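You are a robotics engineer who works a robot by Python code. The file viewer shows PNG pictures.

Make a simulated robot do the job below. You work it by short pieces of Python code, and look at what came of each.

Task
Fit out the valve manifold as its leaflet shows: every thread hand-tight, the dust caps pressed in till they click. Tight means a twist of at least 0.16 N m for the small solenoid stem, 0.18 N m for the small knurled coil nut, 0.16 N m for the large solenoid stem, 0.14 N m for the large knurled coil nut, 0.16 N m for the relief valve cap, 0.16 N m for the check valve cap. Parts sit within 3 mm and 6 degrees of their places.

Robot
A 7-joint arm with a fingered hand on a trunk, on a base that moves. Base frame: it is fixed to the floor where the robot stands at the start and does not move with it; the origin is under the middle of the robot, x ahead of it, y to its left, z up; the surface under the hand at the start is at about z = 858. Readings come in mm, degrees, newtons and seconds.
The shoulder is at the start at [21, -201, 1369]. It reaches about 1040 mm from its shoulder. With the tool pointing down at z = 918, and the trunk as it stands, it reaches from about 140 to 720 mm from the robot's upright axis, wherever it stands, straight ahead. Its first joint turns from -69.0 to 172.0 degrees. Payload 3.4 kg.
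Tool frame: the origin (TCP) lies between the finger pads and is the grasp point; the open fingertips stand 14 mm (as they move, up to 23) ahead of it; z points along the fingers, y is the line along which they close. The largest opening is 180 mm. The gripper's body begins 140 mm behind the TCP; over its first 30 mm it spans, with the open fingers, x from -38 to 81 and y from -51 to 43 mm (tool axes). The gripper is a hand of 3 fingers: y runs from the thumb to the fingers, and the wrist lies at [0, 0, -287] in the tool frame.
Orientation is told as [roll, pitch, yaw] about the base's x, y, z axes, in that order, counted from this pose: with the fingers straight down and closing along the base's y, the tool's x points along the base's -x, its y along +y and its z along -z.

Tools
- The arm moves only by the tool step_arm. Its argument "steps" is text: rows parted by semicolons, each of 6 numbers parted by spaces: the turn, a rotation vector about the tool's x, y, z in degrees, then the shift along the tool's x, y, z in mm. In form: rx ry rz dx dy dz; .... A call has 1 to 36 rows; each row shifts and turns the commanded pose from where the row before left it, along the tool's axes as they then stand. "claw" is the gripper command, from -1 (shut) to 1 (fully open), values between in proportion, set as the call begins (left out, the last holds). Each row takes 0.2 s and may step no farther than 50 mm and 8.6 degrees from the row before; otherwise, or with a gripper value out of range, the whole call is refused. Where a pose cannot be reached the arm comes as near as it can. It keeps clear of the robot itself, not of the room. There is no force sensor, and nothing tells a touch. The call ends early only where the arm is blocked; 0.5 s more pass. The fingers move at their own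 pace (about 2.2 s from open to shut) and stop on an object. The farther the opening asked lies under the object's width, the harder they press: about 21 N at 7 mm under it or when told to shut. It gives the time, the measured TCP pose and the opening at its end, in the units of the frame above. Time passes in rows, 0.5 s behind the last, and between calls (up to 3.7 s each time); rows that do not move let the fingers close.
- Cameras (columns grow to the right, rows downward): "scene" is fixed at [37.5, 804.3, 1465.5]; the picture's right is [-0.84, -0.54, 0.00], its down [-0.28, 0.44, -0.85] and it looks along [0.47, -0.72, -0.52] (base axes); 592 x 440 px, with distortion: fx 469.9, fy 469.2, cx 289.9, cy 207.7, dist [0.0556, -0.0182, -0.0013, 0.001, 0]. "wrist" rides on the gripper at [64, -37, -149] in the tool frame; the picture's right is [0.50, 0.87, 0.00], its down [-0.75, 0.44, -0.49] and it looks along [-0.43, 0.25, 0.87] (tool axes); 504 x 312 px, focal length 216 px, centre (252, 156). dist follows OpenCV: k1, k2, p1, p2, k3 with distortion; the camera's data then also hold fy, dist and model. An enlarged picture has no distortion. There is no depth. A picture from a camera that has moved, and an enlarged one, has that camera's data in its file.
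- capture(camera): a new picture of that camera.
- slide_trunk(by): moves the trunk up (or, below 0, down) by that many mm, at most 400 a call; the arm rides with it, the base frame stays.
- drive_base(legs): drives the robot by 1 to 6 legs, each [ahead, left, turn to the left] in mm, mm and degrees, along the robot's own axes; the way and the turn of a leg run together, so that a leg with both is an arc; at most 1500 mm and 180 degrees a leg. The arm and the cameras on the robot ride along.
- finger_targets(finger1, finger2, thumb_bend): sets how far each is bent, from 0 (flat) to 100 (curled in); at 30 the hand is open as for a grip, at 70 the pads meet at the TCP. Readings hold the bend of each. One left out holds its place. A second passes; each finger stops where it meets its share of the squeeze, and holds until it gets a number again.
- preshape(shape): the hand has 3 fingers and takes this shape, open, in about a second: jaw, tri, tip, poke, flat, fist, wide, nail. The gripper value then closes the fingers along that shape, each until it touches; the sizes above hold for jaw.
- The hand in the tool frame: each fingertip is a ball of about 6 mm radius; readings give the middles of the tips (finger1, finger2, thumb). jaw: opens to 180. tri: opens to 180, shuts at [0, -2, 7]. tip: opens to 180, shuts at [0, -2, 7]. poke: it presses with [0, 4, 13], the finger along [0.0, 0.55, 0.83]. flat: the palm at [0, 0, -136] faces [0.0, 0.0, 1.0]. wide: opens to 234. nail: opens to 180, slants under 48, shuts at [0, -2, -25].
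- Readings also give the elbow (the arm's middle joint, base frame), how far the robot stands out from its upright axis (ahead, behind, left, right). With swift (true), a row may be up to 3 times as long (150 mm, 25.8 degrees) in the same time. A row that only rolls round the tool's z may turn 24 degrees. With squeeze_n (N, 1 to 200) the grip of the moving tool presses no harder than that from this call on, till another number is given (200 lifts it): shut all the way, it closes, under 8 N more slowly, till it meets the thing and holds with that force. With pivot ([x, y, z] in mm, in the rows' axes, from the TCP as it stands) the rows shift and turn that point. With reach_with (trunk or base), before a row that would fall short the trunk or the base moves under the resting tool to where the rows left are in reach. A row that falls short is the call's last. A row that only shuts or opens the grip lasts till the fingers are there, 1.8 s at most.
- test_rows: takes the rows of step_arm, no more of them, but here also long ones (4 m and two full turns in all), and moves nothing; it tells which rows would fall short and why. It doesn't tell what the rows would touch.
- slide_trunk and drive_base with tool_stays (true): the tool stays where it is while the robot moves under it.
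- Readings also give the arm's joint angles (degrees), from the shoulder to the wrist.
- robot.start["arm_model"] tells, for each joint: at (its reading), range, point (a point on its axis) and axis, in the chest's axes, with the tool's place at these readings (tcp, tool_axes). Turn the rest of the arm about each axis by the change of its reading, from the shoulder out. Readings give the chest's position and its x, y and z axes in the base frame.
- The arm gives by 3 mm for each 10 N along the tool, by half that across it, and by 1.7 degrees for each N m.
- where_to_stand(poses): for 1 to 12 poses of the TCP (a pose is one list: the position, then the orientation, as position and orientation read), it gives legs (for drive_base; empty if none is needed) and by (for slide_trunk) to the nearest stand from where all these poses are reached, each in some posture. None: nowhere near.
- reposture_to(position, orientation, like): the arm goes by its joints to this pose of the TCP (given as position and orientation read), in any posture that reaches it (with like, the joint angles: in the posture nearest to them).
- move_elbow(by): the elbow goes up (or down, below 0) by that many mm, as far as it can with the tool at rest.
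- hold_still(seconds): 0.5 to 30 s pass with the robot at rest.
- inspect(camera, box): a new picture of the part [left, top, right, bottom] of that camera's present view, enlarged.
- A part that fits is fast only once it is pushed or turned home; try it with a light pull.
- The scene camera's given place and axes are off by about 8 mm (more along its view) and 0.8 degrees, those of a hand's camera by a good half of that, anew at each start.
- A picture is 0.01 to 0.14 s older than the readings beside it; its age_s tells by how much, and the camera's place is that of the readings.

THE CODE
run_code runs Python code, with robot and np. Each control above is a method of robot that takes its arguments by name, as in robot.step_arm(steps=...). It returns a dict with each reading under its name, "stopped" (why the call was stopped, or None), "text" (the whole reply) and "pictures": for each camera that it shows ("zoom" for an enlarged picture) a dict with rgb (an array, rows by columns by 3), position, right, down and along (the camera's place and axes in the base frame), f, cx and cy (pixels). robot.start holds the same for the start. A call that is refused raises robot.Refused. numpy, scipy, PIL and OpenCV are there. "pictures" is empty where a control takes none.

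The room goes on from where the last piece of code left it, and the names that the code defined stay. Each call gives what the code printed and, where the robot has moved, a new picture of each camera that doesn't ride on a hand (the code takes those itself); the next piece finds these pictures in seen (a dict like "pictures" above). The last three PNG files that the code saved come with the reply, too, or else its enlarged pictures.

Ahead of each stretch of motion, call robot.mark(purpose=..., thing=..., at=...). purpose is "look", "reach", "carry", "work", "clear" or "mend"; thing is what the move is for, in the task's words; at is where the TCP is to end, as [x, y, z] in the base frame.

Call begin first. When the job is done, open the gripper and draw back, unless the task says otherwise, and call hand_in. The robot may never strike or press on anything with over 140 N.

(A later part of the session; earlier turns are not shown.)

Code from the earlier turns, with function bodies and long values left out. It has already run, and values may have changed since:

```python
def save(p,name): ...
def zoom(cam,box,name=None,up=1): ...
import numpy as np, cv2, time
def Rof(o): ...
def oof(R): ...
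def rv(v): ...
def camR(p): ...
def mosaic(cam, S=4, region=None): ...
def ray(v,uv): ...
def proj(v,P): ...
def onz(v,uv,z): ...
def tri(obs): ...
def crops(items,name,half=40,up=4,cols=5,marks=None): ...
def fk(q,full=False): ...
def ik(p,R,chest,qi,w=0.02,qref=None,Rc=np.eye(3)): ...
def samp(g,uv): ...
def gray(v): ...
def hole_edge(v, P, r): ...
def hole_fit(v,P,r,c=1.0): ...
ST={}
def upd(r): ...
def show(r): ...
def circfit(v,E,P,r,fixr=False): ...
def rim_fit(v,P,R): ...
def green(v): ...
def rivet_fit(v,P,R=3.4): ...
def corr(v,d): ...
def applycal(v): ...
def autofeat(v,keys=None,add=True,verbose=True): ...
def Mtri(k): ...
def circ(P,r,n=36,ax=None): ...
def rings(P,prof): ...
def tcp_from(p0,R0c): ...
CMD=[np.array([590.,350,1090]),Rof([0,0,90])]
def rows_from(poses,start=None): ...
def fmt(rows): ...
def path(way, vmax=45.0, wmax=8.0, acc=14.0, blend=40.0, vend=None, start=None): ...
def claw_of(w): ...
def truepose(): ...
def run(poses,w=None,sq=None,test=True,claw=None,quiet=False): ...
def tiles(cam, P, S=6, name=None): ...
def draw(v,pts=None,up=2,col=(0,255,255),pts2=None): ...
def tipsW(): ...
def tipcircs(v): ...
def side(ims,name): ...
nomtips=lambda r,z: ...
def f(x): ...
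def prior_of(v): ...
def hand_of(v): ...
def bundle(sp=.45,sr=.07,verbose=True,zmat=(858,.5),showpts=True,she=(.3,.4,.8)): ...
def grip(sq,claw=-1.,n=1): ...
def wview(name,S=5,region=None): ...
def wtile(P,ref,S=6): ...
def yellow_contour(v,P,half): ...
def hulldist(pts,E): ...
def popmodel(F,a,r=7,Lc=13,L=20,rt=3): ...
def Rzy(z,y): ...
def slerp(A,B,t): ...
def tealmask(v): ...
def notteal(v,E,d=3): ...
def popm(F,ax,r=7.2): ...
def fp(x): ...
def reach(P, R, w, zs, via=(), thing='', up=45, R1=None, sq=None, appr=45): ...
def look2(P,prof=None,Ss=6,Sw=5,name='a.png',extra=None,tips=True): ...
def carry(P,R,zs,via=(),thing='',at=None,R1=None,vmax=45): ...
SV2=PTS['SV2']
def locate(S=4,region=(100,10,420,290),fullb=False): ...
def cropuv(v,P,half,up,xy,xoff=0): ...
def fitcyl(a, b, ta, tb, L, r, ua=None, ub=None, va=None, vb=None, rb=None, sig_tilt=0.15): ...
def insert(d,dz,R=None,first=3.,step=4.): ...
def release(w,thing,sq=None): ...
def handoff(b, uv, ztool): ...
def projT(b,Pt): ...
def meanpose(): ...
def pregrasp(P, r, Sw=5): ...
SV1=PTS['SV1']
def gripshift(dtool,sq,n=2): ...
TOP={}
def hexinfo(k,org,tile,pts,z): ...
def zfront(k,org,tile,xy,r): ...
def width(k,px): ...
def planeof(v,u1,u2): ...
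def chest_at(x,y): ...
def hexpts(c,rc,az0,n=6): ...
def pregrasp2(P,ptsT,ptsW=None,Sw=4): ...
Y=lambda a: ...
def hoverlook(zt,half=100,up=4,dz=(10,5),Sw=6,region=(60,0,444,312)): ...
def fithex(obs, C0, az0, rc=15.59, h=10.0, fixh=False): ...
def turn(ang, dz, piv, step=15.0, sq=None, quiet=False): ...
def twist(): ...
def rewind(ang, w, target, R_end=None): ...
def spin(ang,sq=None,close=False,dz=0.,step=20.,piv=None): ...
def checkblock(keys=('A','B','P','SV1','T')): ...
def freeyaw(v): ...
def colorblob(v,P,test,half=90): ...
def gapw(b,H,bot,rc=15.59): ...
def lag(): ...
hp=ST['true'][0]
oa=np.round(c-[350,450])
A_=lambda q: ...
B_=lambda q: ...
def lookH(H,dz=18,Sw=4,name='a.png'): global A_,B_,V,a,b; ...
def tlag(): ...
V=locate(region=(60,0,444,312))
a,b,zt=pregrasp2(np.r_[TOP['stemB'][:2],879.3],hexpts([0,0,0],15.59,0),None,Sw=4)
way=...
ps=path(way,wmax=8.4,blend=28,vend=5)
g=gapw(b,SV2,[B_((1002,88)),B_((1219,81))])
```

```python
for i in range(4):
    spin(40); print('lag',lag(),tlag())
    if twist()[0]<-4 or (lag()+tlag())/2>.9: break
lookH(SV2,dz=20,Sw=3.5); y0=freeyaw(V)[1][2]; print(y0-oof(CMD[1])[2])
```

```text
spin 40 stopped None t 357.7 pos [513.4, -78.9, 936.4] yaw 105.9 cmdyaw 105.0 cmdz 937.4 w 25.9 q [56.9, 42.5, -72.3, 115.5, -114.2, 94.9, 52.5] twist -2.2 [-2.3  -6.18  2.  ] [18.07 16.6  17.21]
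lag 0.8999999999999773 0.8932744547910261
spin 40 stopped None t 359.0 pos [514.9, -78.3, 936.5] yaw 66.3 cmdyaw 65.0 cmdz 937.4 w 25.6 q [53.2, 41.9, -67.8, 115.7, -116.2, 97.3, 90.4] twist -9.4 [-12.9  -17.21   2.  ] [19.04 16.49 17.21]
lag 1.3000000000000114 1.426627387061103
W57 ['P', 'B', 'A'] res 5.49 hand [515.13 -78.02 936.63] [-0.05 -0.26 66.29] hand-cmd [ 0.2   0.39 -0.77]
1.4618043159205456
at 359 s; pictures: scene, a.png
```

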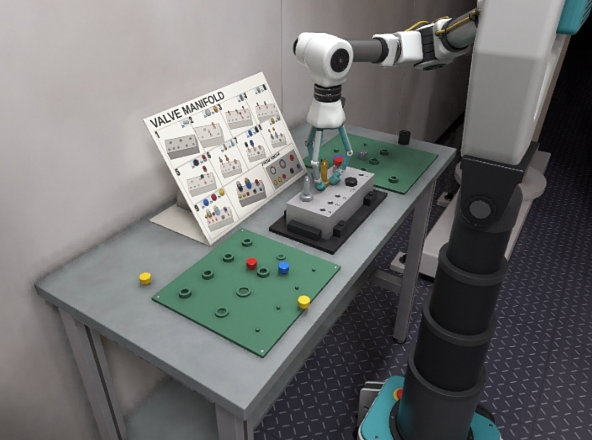

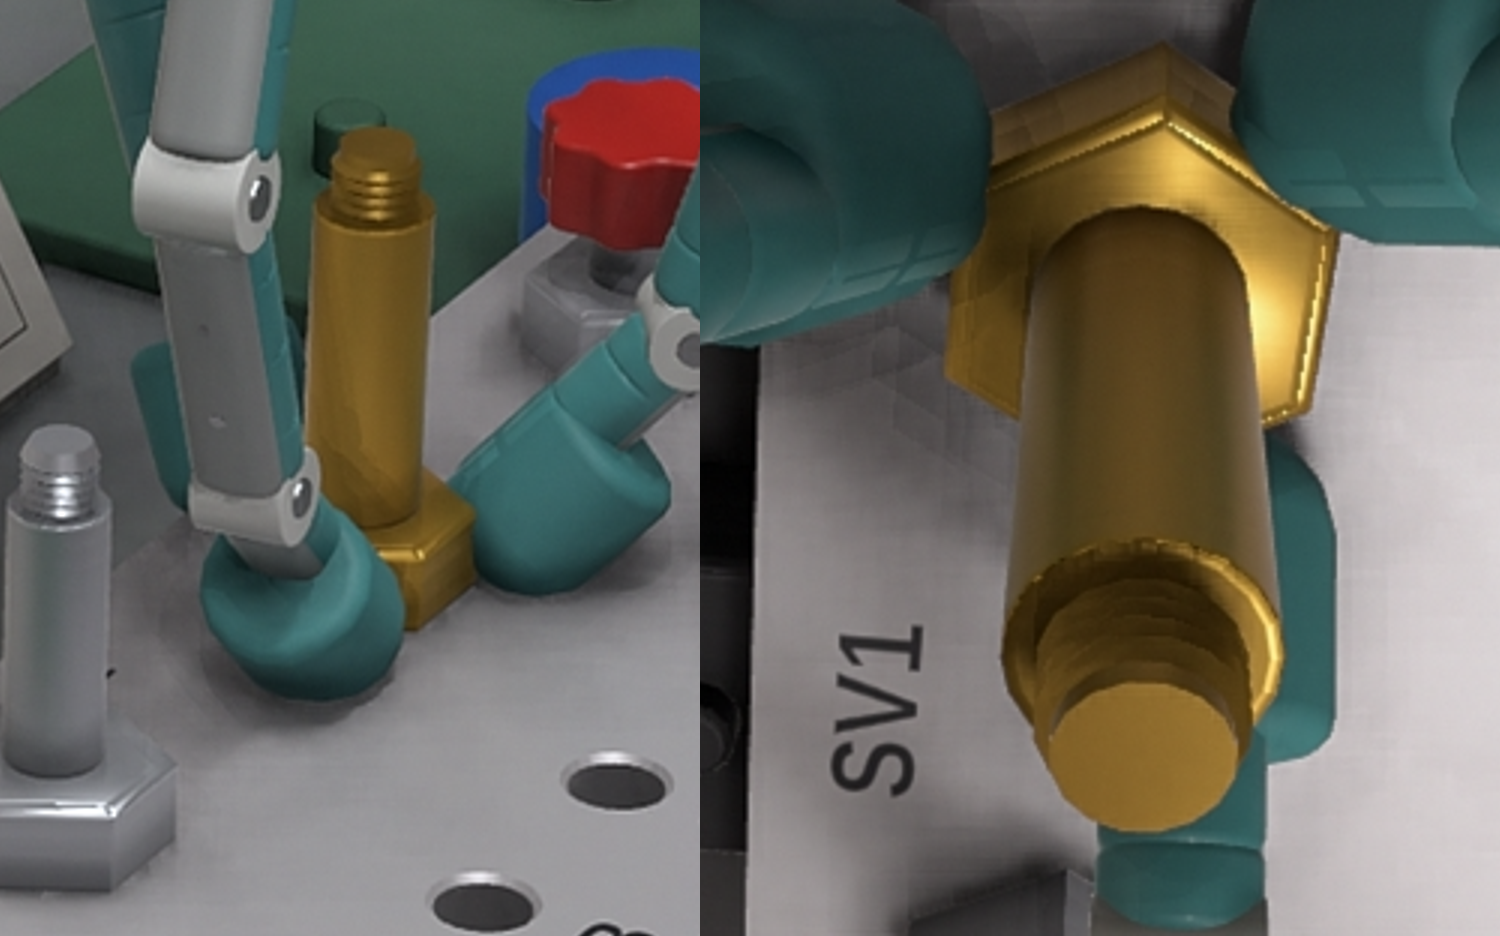

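```python
release(44,'large solenoid stem')
V=locate(region=(60,0,444,312)); y1=freeyaw(V)[1][2]; print(y0,y1,'torque',(y0-y1)/1.7, 'lag',lag(),tlag())
s_=checkblock(('A','B','P','T'))
im=draw(s_,None,2); c=proj(s_,np.array([500,-70,950]))*2; im.crop((c[0]-500,c[1]-400,c[0]+500,c[1]+400)).save('a.png')
```

```text
stopped: None | t 360.5 pos [513.3, -79.4, 938.4] ori [0.1, -0.2, 65.9] w 43.3 q [53.1, 41.9, -67.7, 115.8, -116.2, 97.6, 91.0] tips [[26.1, 13.9, 7.3], [-25.3, 15.1, 7.2], [0.1, -28.7, 8.1]]
["joints allow a turn about the tool's z of: [90.0, -270.0]"]
W58 ['P', 'B', 'A', 'r6'] res 3.21 hand [513.79 -80.06 936.93] [-0.01 -0.13 65.83] hand-cmd [-1.14 -1.65 -0.47]
66.46180431592055 65.87287137737597 torque 0.3464311403203373 lag 0.9000000000000057 0.8286679435780115
A [-0.1   0.14] sd 0.10 | B [-0.1   0.08] sd 0.10 | P [-0.07  0.08] sd 0.11 | T [ 0.04 -0.12] sd 0.10 |
at 360 s; pictures: scene, a.png
```

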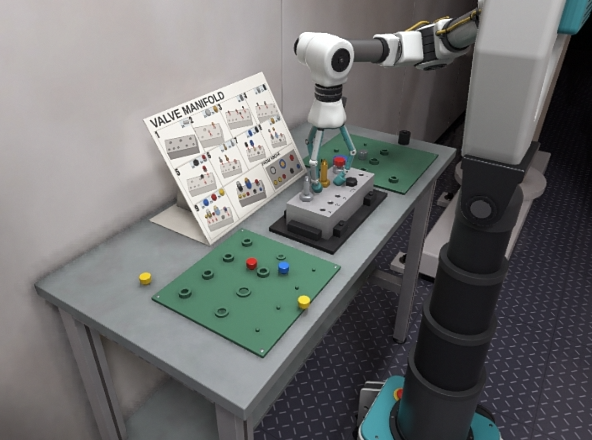

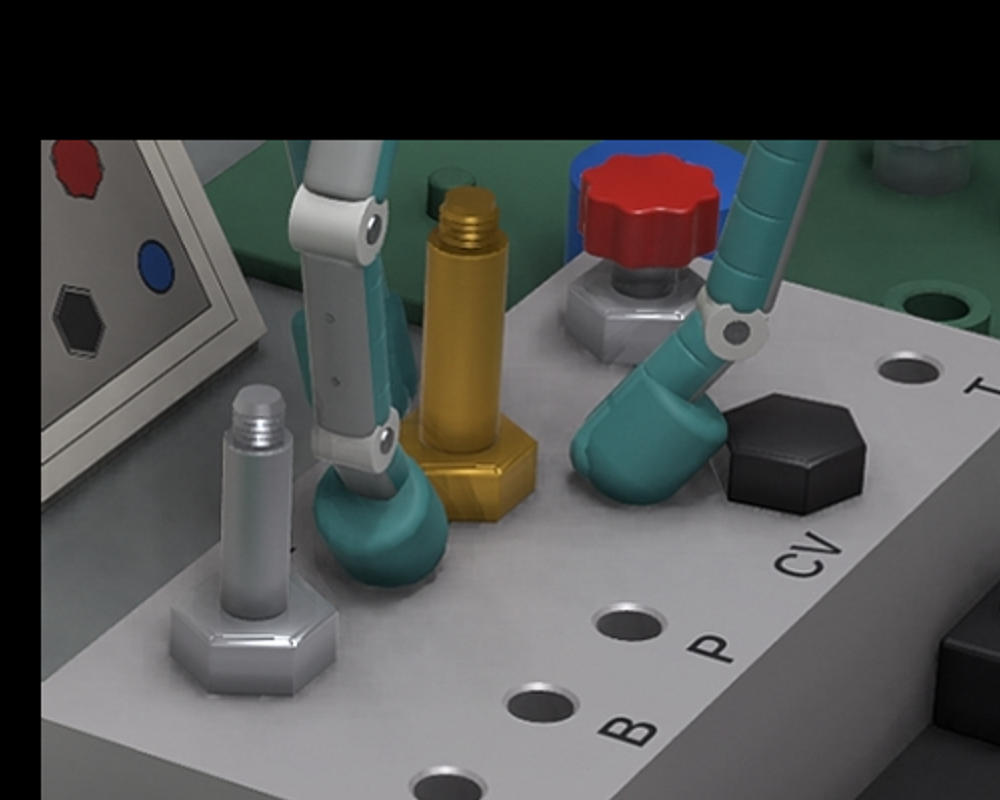

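```python
CMD[1]=rv([0,0,.7])@CMD[1]
P=np.r_[TOP['coilK'][:2]+[-1.2,2.0],TOP['coilK'][2]-.5]
reach(P,Y(30),50,1030,thing='black coil',appr=50,via=[((505,-350,1010),Y(45))])
a,b,zt=pregrasp2(TOP['coilK'],np.r_[circ([0,0,0],17.75),circ([0,0,0],6.65)],None,Sw=4)
```

```text
stopped: None | t 364.9 pos [500.0, -581.1, 883.9] ori [0.1, -0.1, 29.9] w 48.8 q [38.7, 89.3, -67.8, 82.6, -86.8, 60.8, 52.8] tips [[27.6, 16.2, 7.1], [-26.3, 15.9, 7.5], [-0.3, -31.3, 8.3]]
["joints allow a turn about the tool's z of: [120.0, -220.0]"]
  true [ 499.82 -580.96  882.62] [ 0.14  0.15 29.88] true-cmd [-0.6  -3.2  -2.43] [ 0.05  0.2  -0.12]
top at tool z -2.2873366610297126
centre px [514.21 290.2 ] mm/px(2x) ~0.096
at 365 s; pictures: scene, a.png
```

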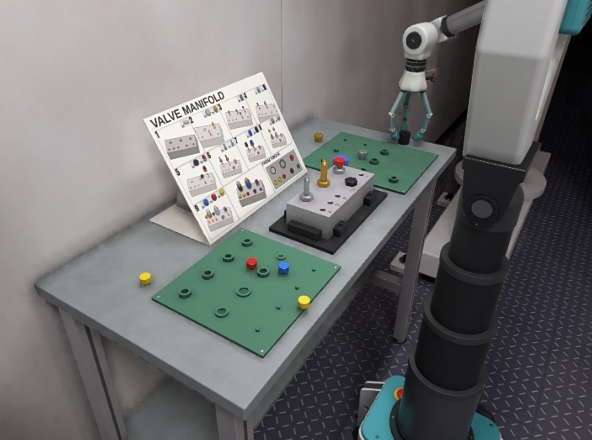

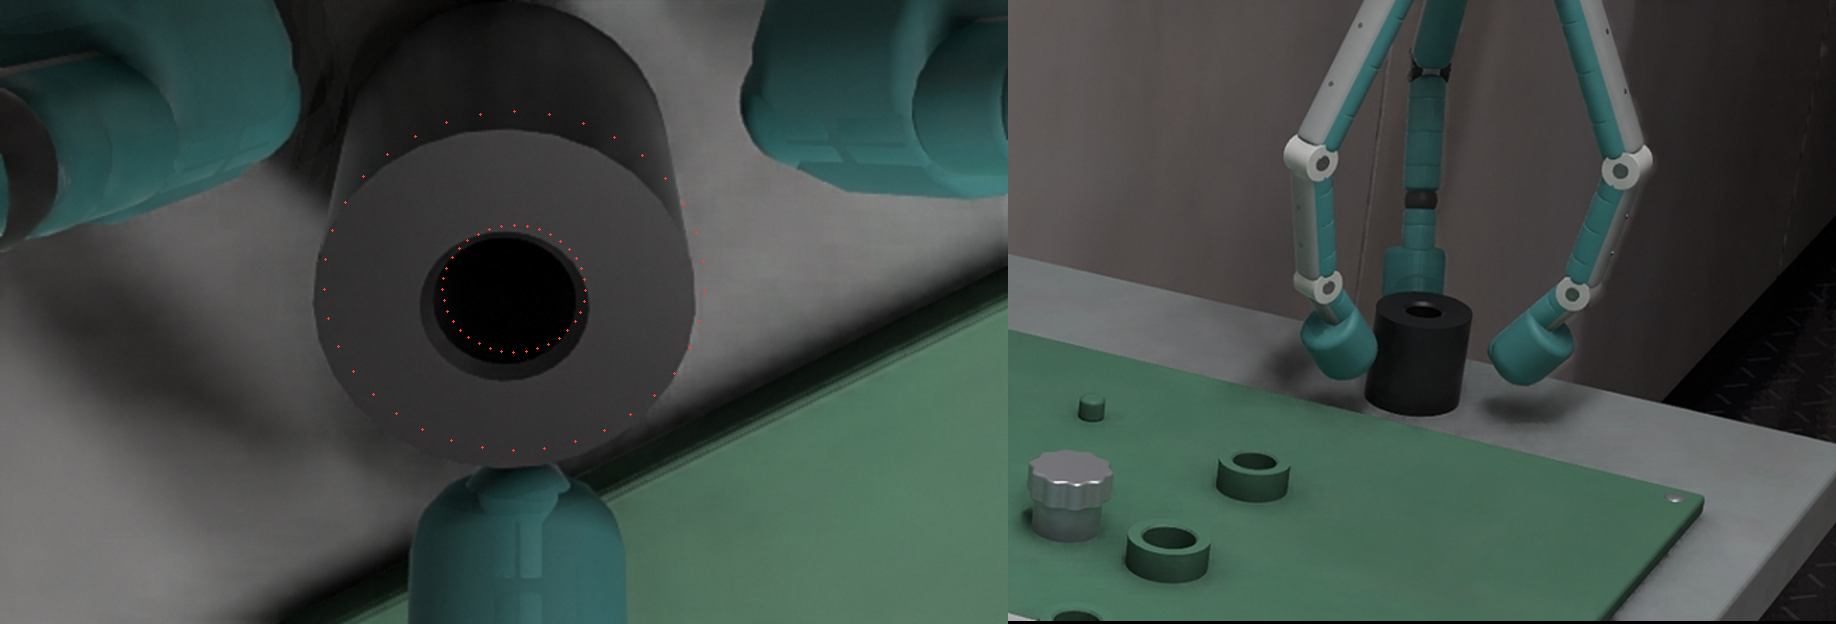

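```python
o=handoff(b,np.array((504.5,306.5))/2,zt); print(o)
gripshift([o[0],o[1],0.],7); print(twist())
assert 30<ST['gripper_width']<38
robot.mark(purpose='carry',thing='black coil',at=[float(SV1[0]),float(SV1[1]),968.])
way=[(np.r_[CMD[0][:2],930],CMD[1]),((500,-330,1040),Y(30)),((508,-90,1052),Y(30)),((SV1[0]+1,SV1[1],1050),Y(30)),((SV1[0]+1,SV1[1],1020.),Y(30))]
ps=path(way,blend=30,vend=5); print(len(ps))
run(ps,claw=-1,sq=10); print(twist())
V=locate(region=(60,0,444,312)); hp=ST['true'][0]
a=tiles('scene',hp+[0,0,-25],6); b=wtile(hp+[0,0,-15],V,3.5)
im=draw(a,None,3); c=proj(a,hp+[0,0,-25])*3; oa=np.round(c-[350,450])
side([im.crop((oa[0],oa[1],oa[0]+700,oa[1]+936)),draw(b,None,3).crop((356,0,1156,936))],'a.png')
A_=lambda q:(oa+np.array(q,float))/3; B_=lambda q:(np.array(q,float)-[700-356,0])/3
```

```text
[-1.95  0.08 -2.29]
stopped: None | t 366.4 pos [501.6, -578.0, 884.0] ori [0.1, -0.1, 29.9] w 29.4 q [38.8, 89.2, -67.7, 82.8, -87.0, 61.1, 53.1] tips [[19.4, 10.2, 6.7], [-19.3, 10.6, 6.9], [0.7, -18.8, 7.0]]
["joints allow a turn about the tool's z of: [120.0, -220.0]"]
(np.float64(0.3633216080461826), array([-2.27,  1.22,  2.13]), array([21.92, 22.02, 18.81]))
Traceback (most recent call last):
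  File "code146", line 3, in <module>
    assert 30<ST['gripper_width']<38
           ^^^^^^^^^^^^^^^^^^^^^^^^^
AssertionError
at 366 s; pictures: scene
```

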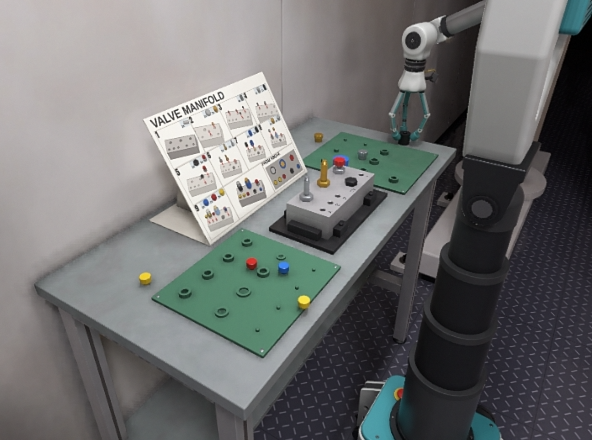

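```python
a,b,zt=pregrasp2(TOP['coilK'],np.r_[circ([0,0,0],17.75),circ([0,0,0],6.65)],None,Sw=4)
```

```text
top at tool z -1.5225302395028848
centre px [519.84 312.84] mm/px(2x) ~0.096
at 366 s; pictures: a.png
```

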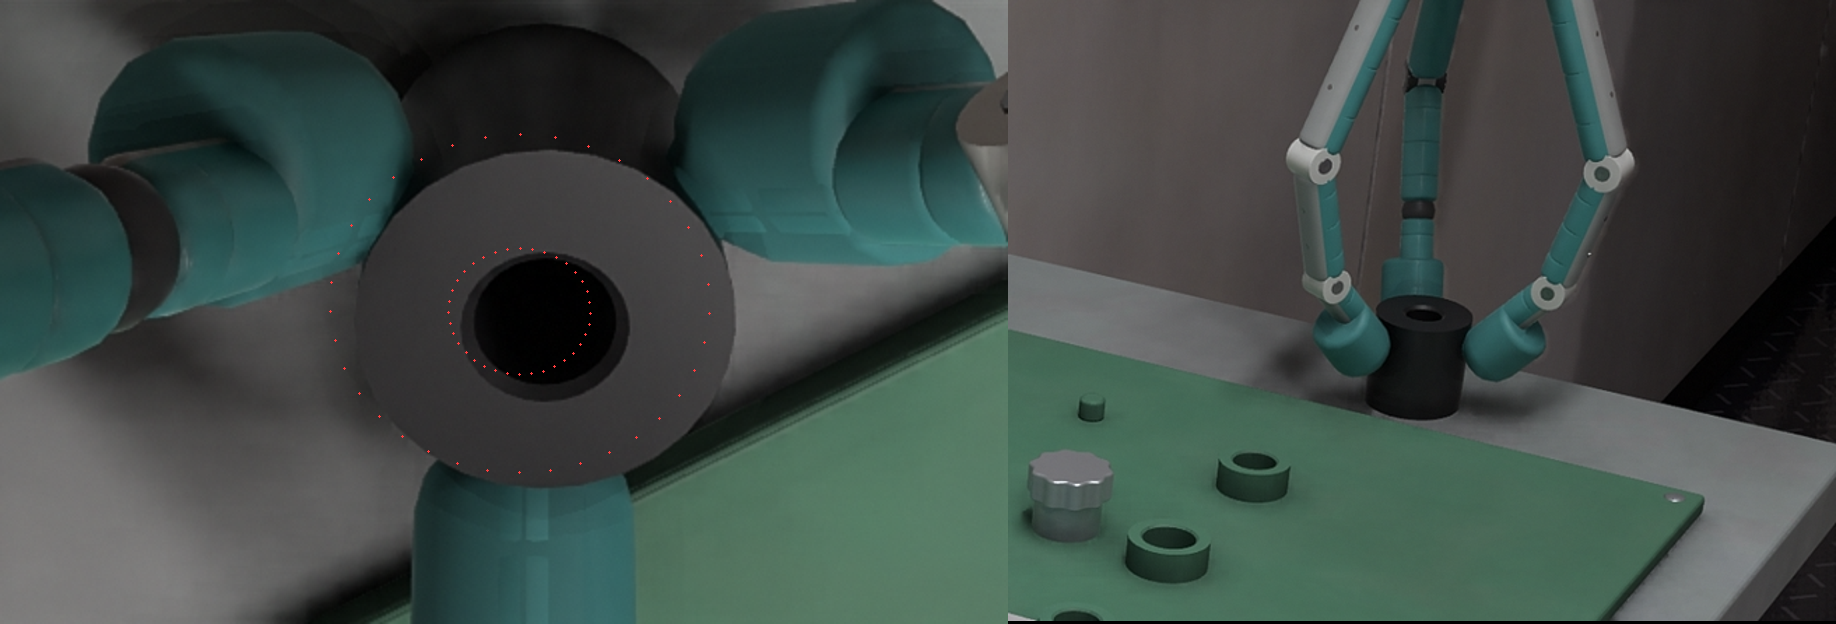

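```python
o=handoff(b,np.array((545,326))/2,zt); print(o)
robot.mark(purpose='carry',thing='black coil',at=[float(SV1[0]),float(SV1[1]),968.])
T0=SV1[:2]-(Y(30)@np.r_[o[:2],0])[:2]+[1.5,0.3]
way=[(np.r_[CMD[0][:2],930],CMD[1]),((500,-330,1040),Y(30)),((508,-90,1052),Y(30)),((T0[0],T0[1],1050),Y(30)),((T0[0],T0[1],1021.),Y(30))]
ps=path(way,blend=30,vend=5); print(len(ps))
run(ps,claw=-1,sq=10); print(twist())
def lookC(dzs=-25,dzw=-15,Sw=3.5,name='a.png'):
    global A_,B_,V,a,b
    V=locate(region=(60,0,444,312)); hp=ST['true'][0]
    a=tiles('scene',hp+[0,0,dzs],6); b=wtile(hp+[0,0,dzw],V,Sw)
    im=draw(a,None,3); c=proj(a,hp+[0,0,dzs])*3; oa=np.round(c-[350,450])
    side([im.crop((oa[0],oa[1],oa[0]+700,oa[1]+936)),draw(b,None,3).crop((356,0,1156,936))],name)
    A_=lambda q:(oa+np.array(q,float))/3; B_=lambda q:(np.array(q,float)-[700-356,0])/3
lookC()
```

```text
[-0.01  2.75 -1.52]
19
stopped: None | t 371.2 pos [514.9, -2.4, 1021.1] ori [0.1, -0.1, 29.9] w 29.5 q [72.1, 30.9, -77.8, 113.4, -103.3, 98.5, 140.2] tips [[18.6, 11.6, 6.3], [-18.9, 12.9, 7.9], [0.1, -17.5, 7.2]]
["joints allow a turn about the tool's z of: [40.0, -310.0]"]
  true [ 514.39   -1.46 1020.99] [ 0.12  0.08 29.81] true-cmd [-0.98 -0.69 -0.01] [ 0.06  0.13 -0.19]
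(np.float64(-0.6792384209399055), array([ 1.95, -4.32,  0.33]), array([21.92, 22.88, 17.5 ]))
W59 ['P', 'B', 'A', 'r5', 'r6'] res 1.53 hand [ 514.65   -1.87 1021.81] [ 0.1  -0.   29.87] hand-cmd [-0.72 -1.09  0.81]
at 371 s; pictures: scene, a.png
```

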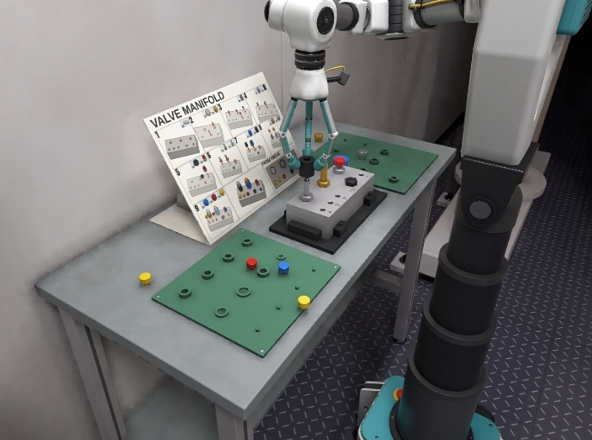

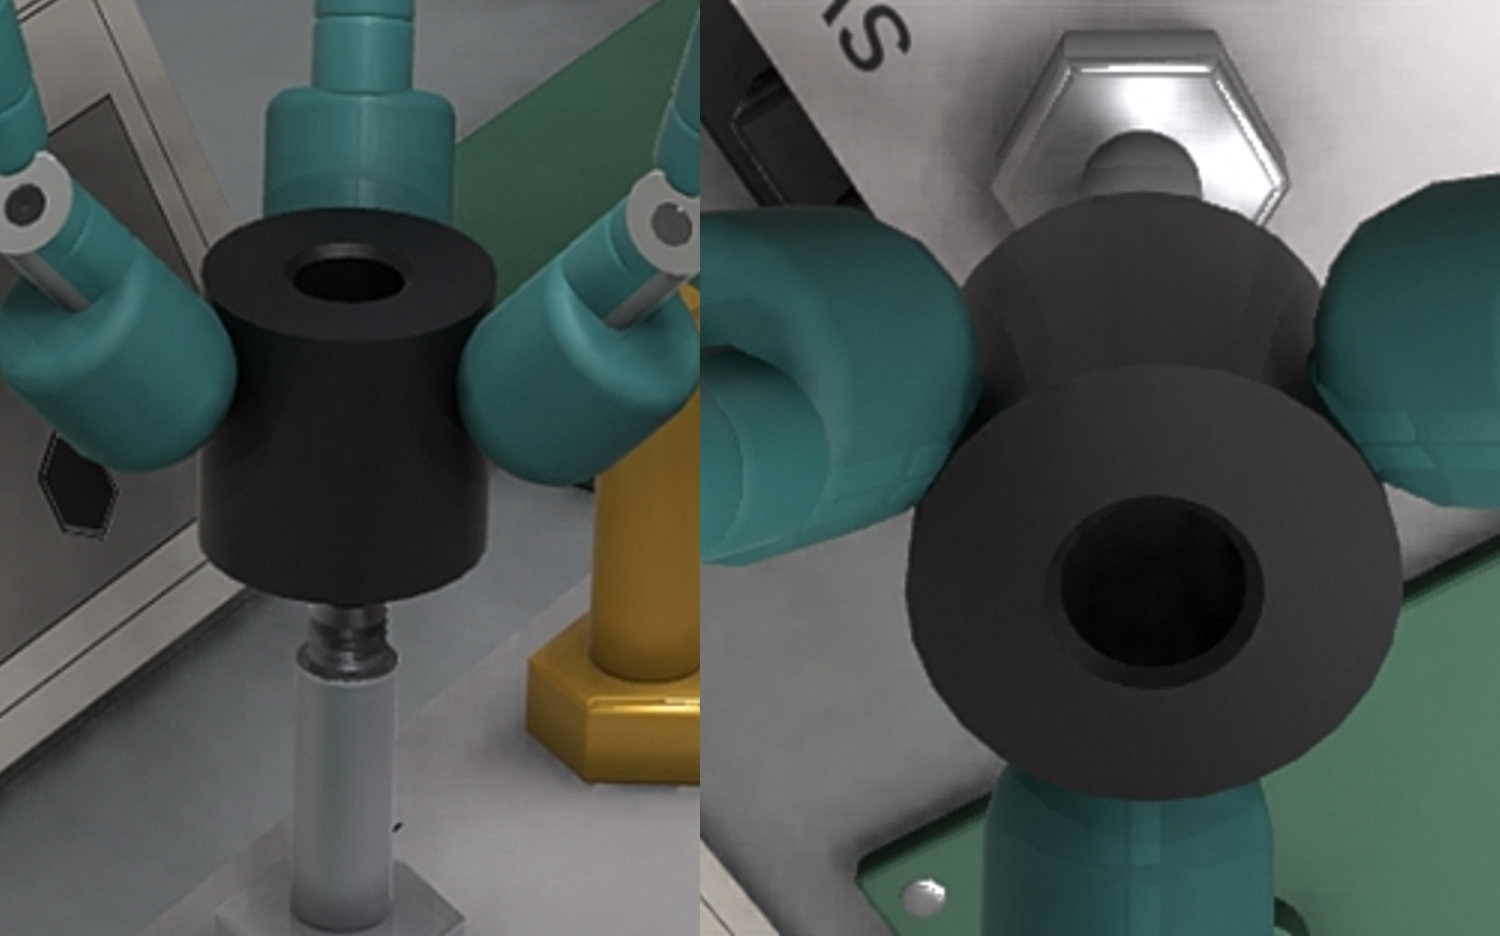

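```python
T,ax=fitcyl(a,b,A_((349,272.5)),B_((1154,592)),35.7,17.75,ua=A_((344,0))[0],ub=B_((1143,0))[0],va=A_((0,604))[1],vb=B_((0,191))[1])
Bc=T+ax*35.7; print('d',SV1-Bc, SV1-T)
print('stem shoulder px',proj(a,SV1+[0,0,48.5])*3-(A_((0,0))*3), 'hex',proj(b,SV1+[0,0,11.2])*3+[344,0])
```

```text
top [ 513.02    2.12 1023.01] bottom [513.07   1.64 987.31] tilt 0.8 [ 0.   -0.01 -1.  ] res 0.11
d [ -0.56  -0.34 -65.55] [  -0.51   -0.81 -101.24]
stem shoulder px [346.38 654.83] hex [1139.19  187.28]
at 371 s; pictures: none, as the robot has not moved
```

```python
c0=CMD[0].copy(); d=np.array([-.55,-.5,0])
zs=[2,6,10,14,18,23,30,38,45,50,53,54.5]
run([(c0+d*min(1,z/5)+[0,0,-z],CMD[1]) for z in zs]); print(twist())
lookC(-15,-5)
```

```text
stopped: None | t 373.8 pos [513.7, -2.2, 968.8] ori [0.1, -0.1, 29.9] w 29.9 q [67.7, 31.3, -80.8, 111.9, -108.8, 94.5, 138.6] tips [[18.0, 13.2, 6.4], [-19.0, 11.9, 6.3], [0.7, -17.5, 5.4]]
["joints allow a turn about the tool's z of: [40.0, -310.0]"]
  true [511.93  -2.54 968.55] [ 0.17  0.05 29.76] true-cmd [-2.89 -1.26  2.05] [ 0.12  0.13 -0.24]
(np.float64(2.1616280606634652), array([ 6.25, -2.06,  2.29]), array([22.32, 22.42, 17.51]))
W60 ['P', 'B', 'r5', 'r6', 'r8'] res 1.26 hand [513.32  -2.57 968.35] [ 0.14  0.01 29.87] hand-cmd [-1.5  -1.29  1.85]
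at 374 s; pictures: scene, a.png
```

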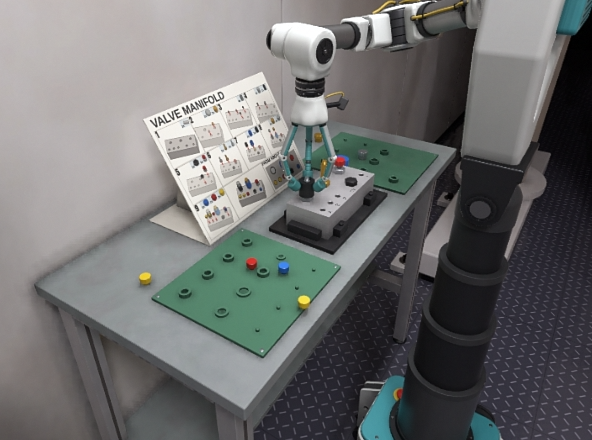

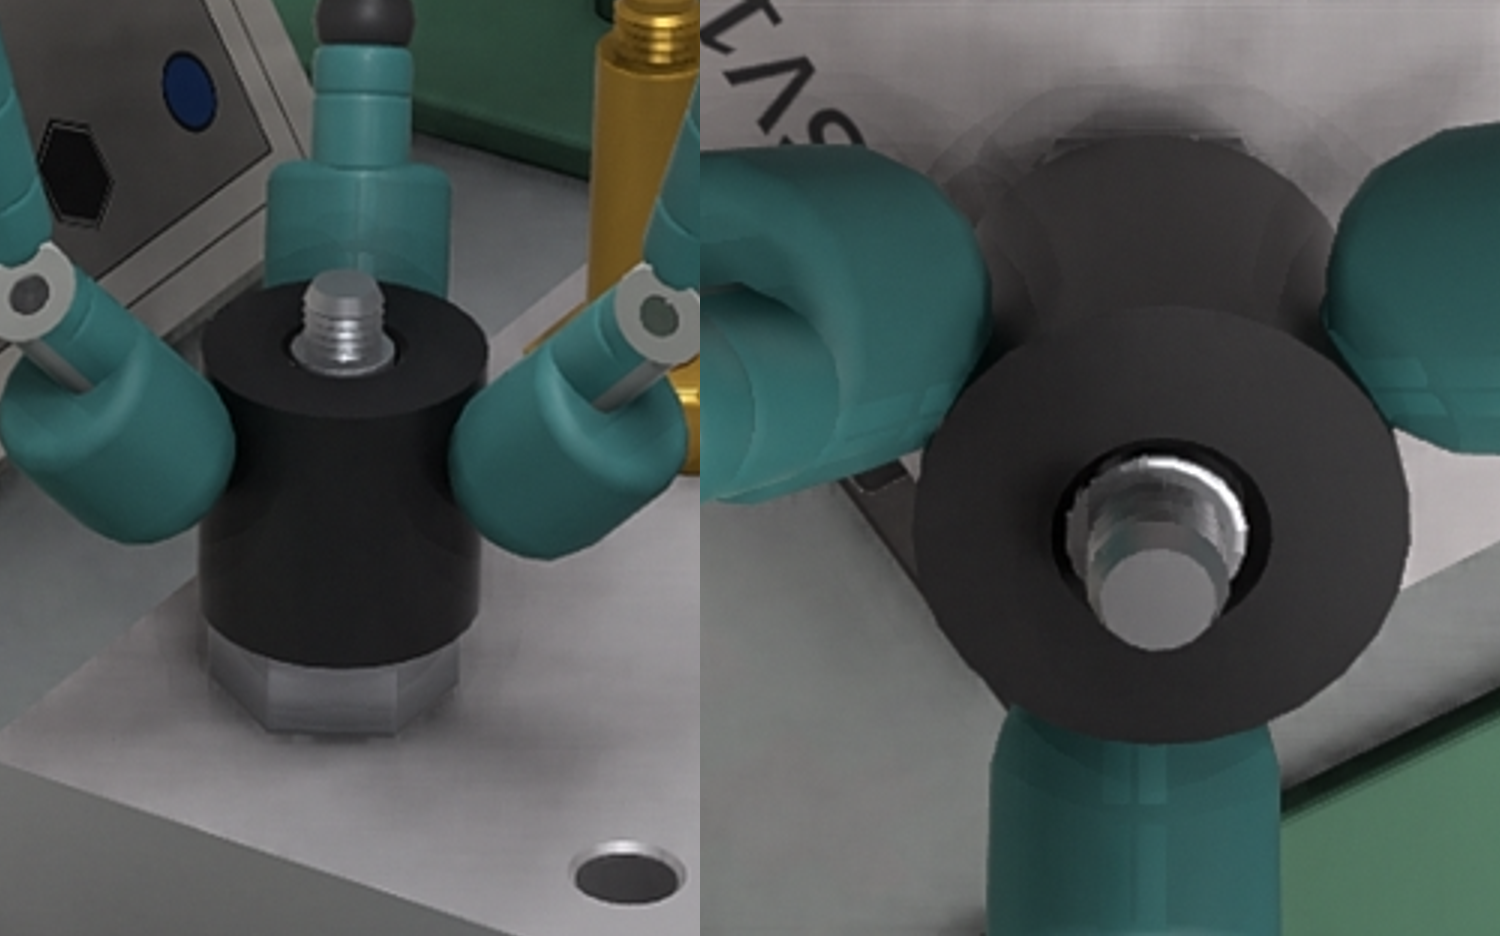

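```python
release(58,'black coil')
P=np.r_[TOP['coilB'][:2]+[0.6,1.8],TOP['coilB'][2]-.5]
reach(P,Y(30),58,1025,thing='blue coil',appr=60,via=[((545,-150,1020),Y(30))])
a,b,zt=pregrasp2(TOP['coilB'],np.r_[circ([0,0,0],22),circ([0,0,0],8.3)],None,Sw=3.5)
```

```text
stopped: None | t 375.2 pos [513.6, -1.2, 966.5] ori [0.1, -0.1, 29.9] w 58.6 q [67.6, 31.2, -80.9, 111.8, -108.9, 94.4, 138.6] tips [[29.9, 18.4, 6.2], [-30.7, 18.2, 7.5], [-0.4, -33.8, 7.0]]
["joints allow a turn about the tool's z of: [40.0, -310.0]"]
stopped: None | t 378.3 pos [565.6, -266.7, 901.8] ori [0.1, 0.0, 29.9] w 58.6 q [60.8, 64.6, -79.4, 105.0, -106.5, 77.9, 101.3] tips [[30.0, 17.0, 7.5], [-30.7, 18.2, 7.5], [-0.4, -33.8, 7.0]]
["joints allow a turn about the tool's z of: [70.0, -270.0]"]
  true [ 565.5  -268.36  901.6 ] [ 0.08  0.14 29.9 ] true-cmd [-1.29 -1.67  0.6 ] [ 0.    0.16 -0.1 ]
top at tool z 0.20311884726811513
centre px [510.12 309.65] mm/px(2x) ~0.109
at 378 s; pictures: scene, a.png
```

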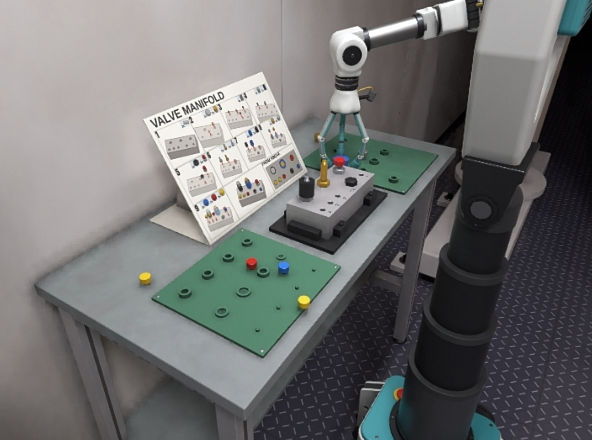

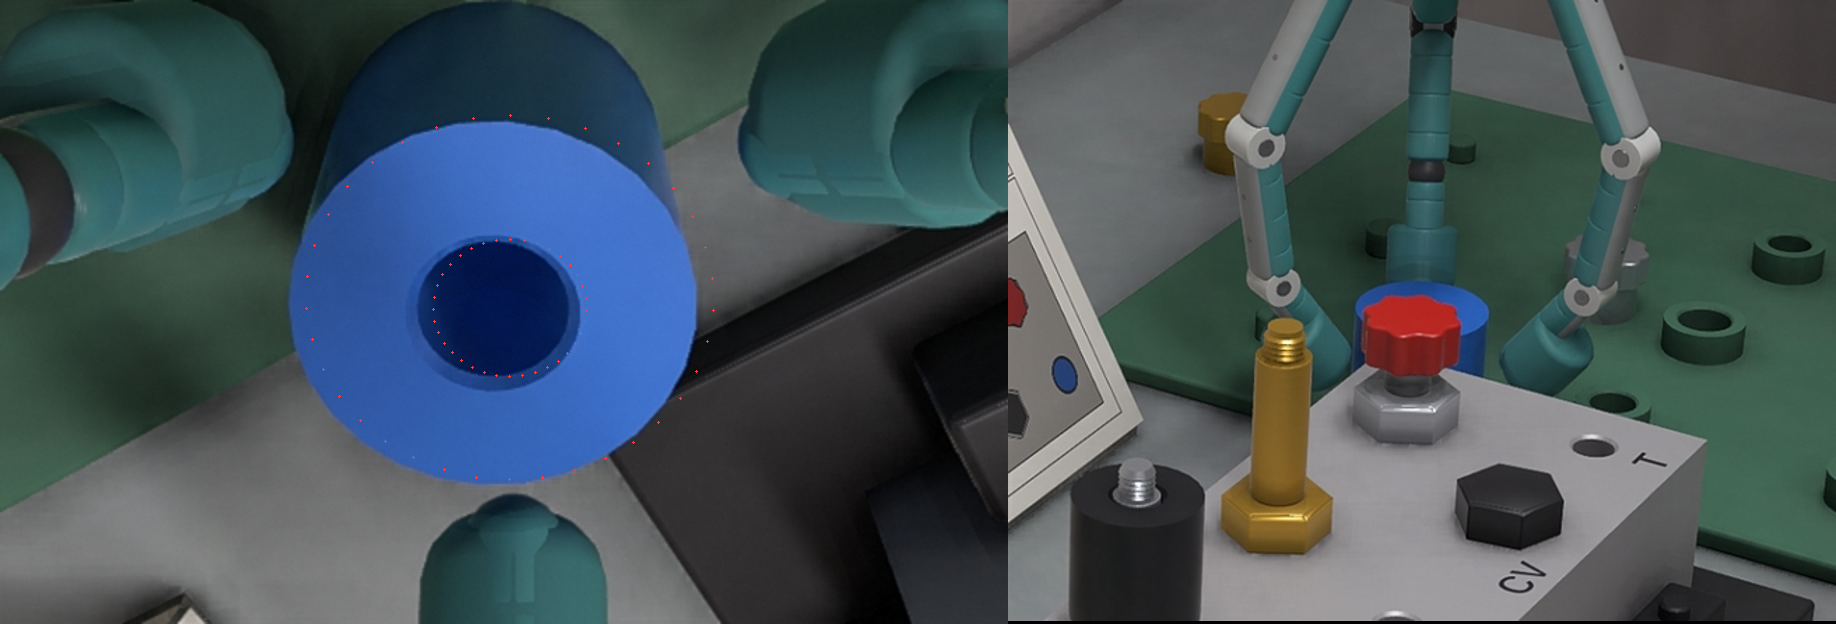

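```python
o=handoff(b,np.array((493.5,314))/2,zt); print(o)
gripshift([o[0],o[1],0.5],8); print(twist())
a,b,zt=pregrasp2(TOP['coilB'],np.r_[circ([0,0,0],22),circ([0,0,0],8.3)],None,Sw=3.5)
```

```text
[-1.37 -1.29  0.2 ]
stopped: None | t 379.5 pos [567.6, -268.6, 901.3] ori [0.1, -0.1, 29.9] w 42.8 q [60.8, 64.5, -79.4, 104.6, -106.4, 77.8, 101.0] tips [[24.0, 13.2, 6.7], [-23.5, 13.1, 6.9], [0.3, -27.1, 6.9]]
["joints allow a turn about the tool's z of: [70.0, -270.0]"]
(np.float64(0.10256560936242447), array([-1.19,  0.86,  0.63]), array([27.39, 26.9 , 27.1 ]))
top at tool z -0.533145819306128
centre px [494.9  314.15] mm/px(2x) ~0.109
at 380 s; pictures: scene, a.png
```

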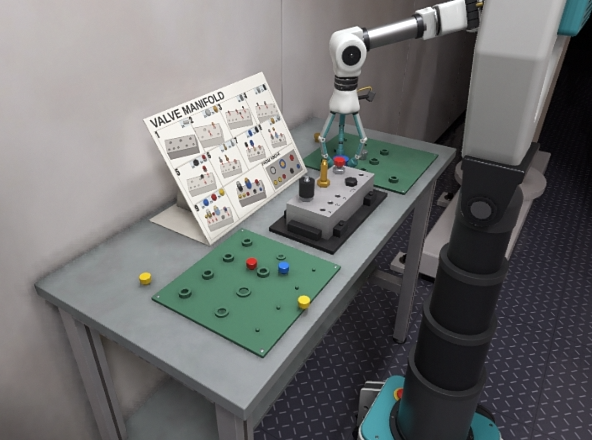

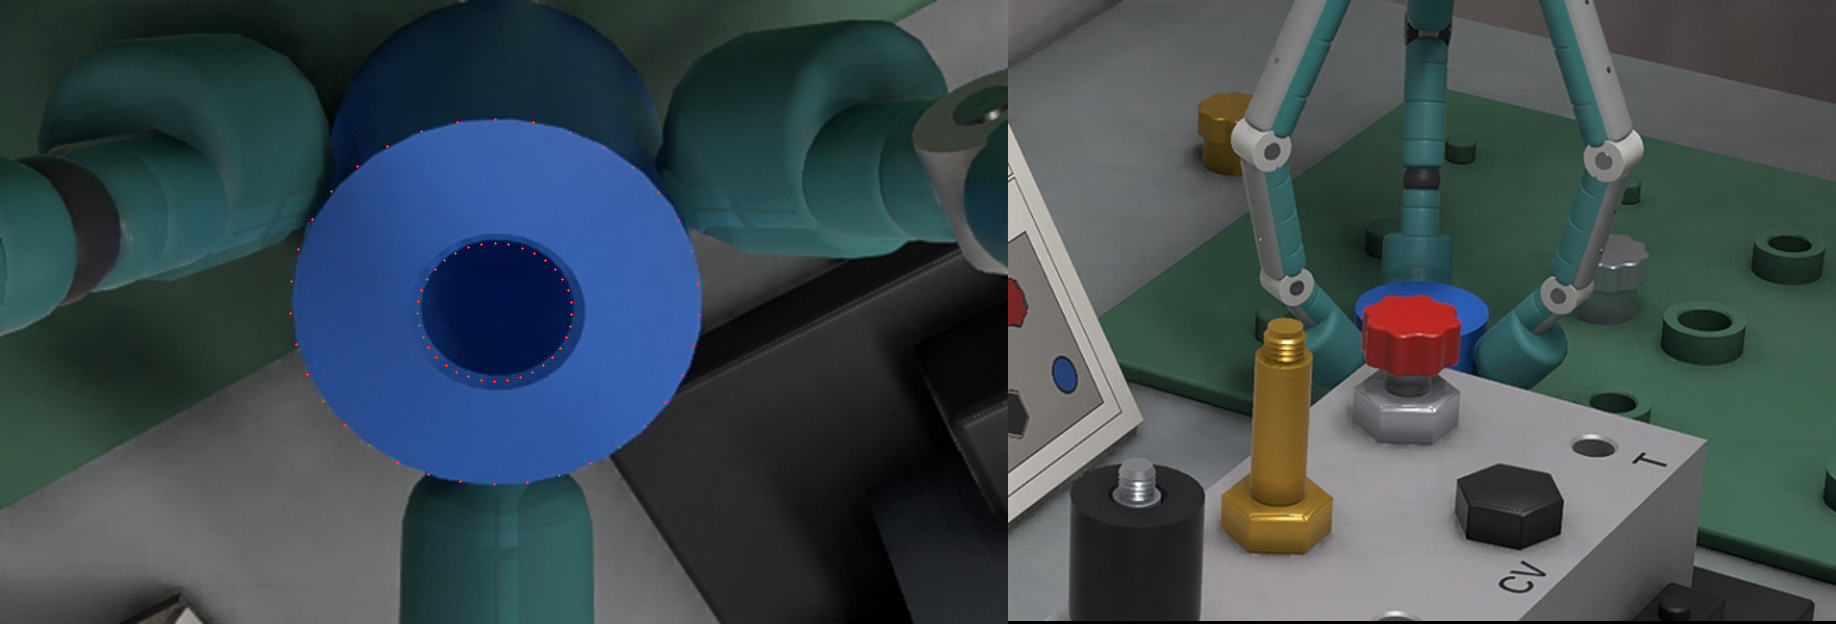

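```python
robot.mark(purpose='carry',thing='blue coil',at=[float(SV2[0]),float(SV2[1]),977.])
T0=SV2[:2]+[1.1,1.2]
way=[(np.r_[CMD[0][:2],1005],CMD[1]),((535,-160,1062),Y(30)),((T0[0],T0[1],1062),Y(30)),((T0[0],T0[1],1037.5),Y(30))]
ps=path(way,blend=30,vend=5); print(len(ps))
run(ps,claw=-1,sq=12); print(twist())
lookC(-28,-20,3.2)
```

```text
11
stopped: None | t 382.2 pos [513.4, -77.9, 1036.3] ori [0.0, -0.1, 29.8] w 40.2 q [72.4, 43.3, -75.7, 119.1, -100.5, 97.9, 133.8] tips [[20.9, 11.8, 6.3], [-21.8, 13.0, 7.3], [0.3, -25.5, 6.3]]
["joints allow a turn about the tool's z of: [40.0, -300.0]"]
  true [ 513.84  -79.   1036.23] [ 0.09  0.03 29.9 ] true-cmd [-0.99 -1.5  -1.27] [ 0.06  0.07 -0.1 ]
(np.float64(-0.2286949465727067), array([-0.55, -0.81,  0.67]), array([24.  , 25.38, 25.5 ]))
W61 ['P', 'A'] res 1.91 hand [ 512.93  -78.58 1036.22] [ 0.    0.04 29.92] hand-cmd [-1.9  -1.08 -1.28]
at 382 s; pictures: scene, a.png
```

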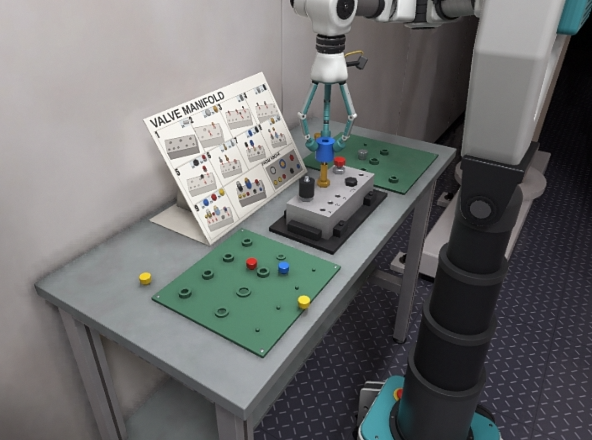

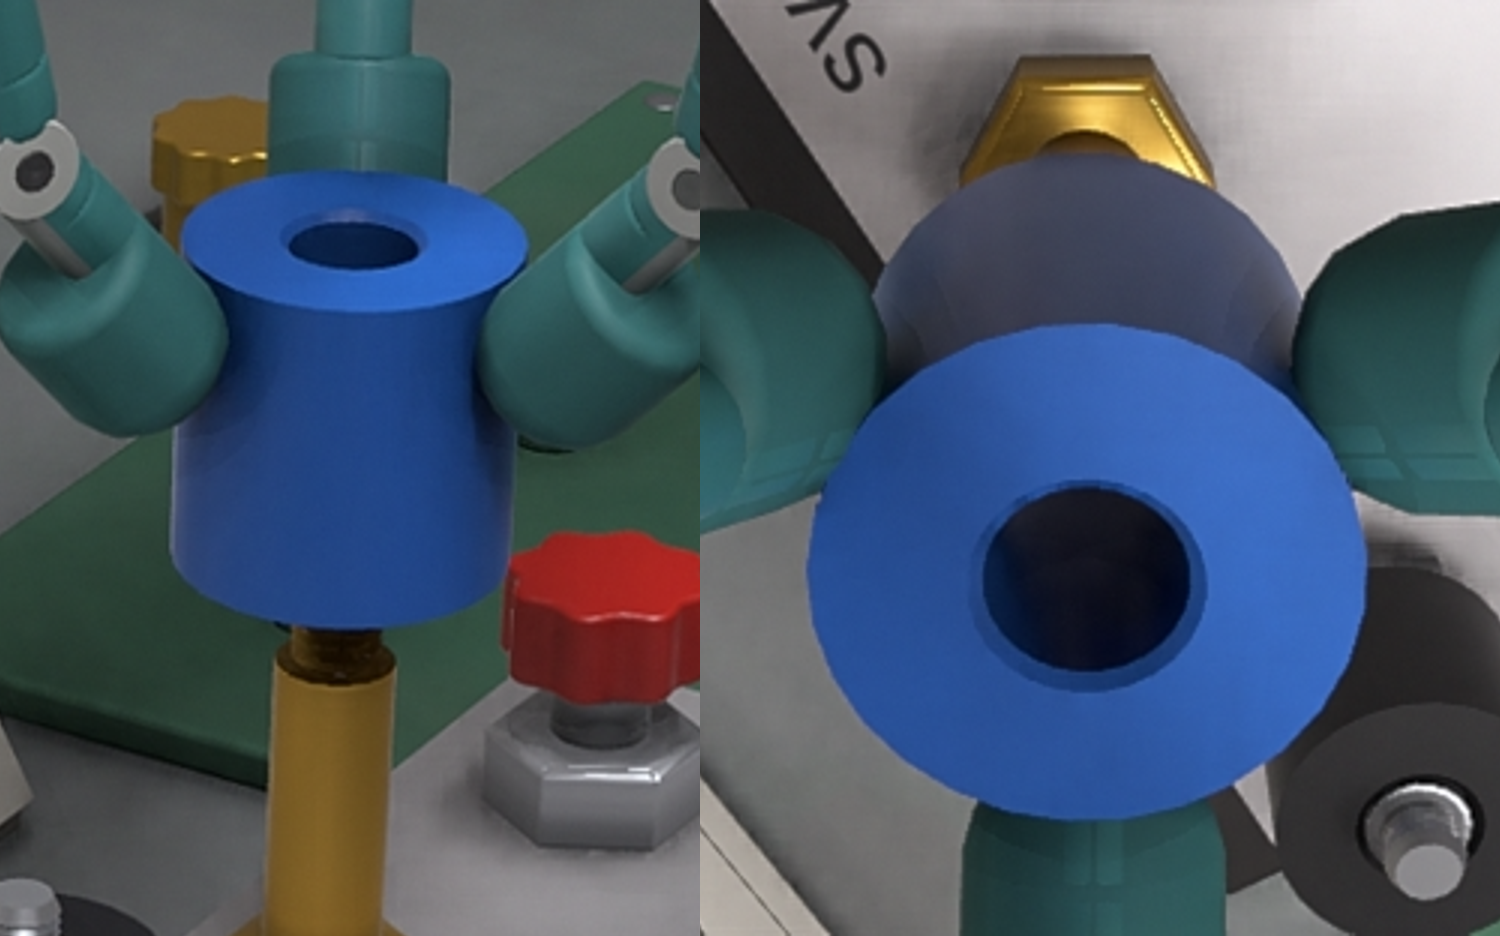

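```python
T,ax=fitcyl(a,b,A_((354.5,239)),B_((1088,586)),43.6,22,ua=A_((341,0))[0],ub=B_((1088,0))[0],va=A_((0,628))[1],vb=B_((0,153))[1])
Bc=T+ax*43.6; print('d',SV2-Bc, SV2-T)
print('stem shoulder px',proj(a,SV2+[0,0,56])*3-(A_((0,0))*3), 'hex',proj(b,SV2+[0,0,11.2])*3+[344,0])
d=np.r_[(SV2-(Bc*.6+T*.4))[:2],0]; D=Bc[2]-933.8; print(d,D)
assert np.linalg.norm(d)<2
c0=CMD[0].copy()
zs=[2,6,10,14,18,23,31,40,48,D-5,D-1.5,D+1.]
run([(c0+d*min(1,z/5)+[0,0,-z],CMD[1]) for z in zs]); print(twist())
lookC(-18,-10,3.2)
```

```text
top [ 513.38  -78.07 1037.46] bottom [513.32 -78.22 993.86] tilt 0.2 [-0. -0. -1.] res 0.12
d [  0.42  -0.49 -72.09] [   0.35   -0.63 -115.69]
stem shoulder px [334.76 660.46] hex [1084.43  191.42]
[ 0.39 -0.54  0.  ] 60.06332221792468
stopped: None | t 385.1 pos [513.1, -79.0, 976.6] ori [0.1, -0.1, 29.9] w 40.1 q [67.2, 43.5, -78.7, 117.3, -107.0, 93.3, 132.0] tips [[20.9, 11.8, 6.3], [-21.8, 13.0, 7.3], [0.3, -25.5, 6.3]]
["joints allow a turn about the tool's z of: [40.0, -300.0]"]
  true [513.35 -79.03 976.47] [ 0.23 -0.01 29.9 ] true-cmd [-1.87 -0.98  0.03] [ 0.21  0.11 -0.1 ]
(np.float64(-0.2286949465727067), array([-0.55, -0.81,  0.67]), array([24.  , 25.38, 25.5 ]))
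W62 ['A', 'r8'] res 1.22 hand [513.34 -78.89 976.78] [ 0.15 -0.06 29.88] hand-cmd [-1.89 -0.84  0.34]
at 385 s; pictures: scene, a.png
```

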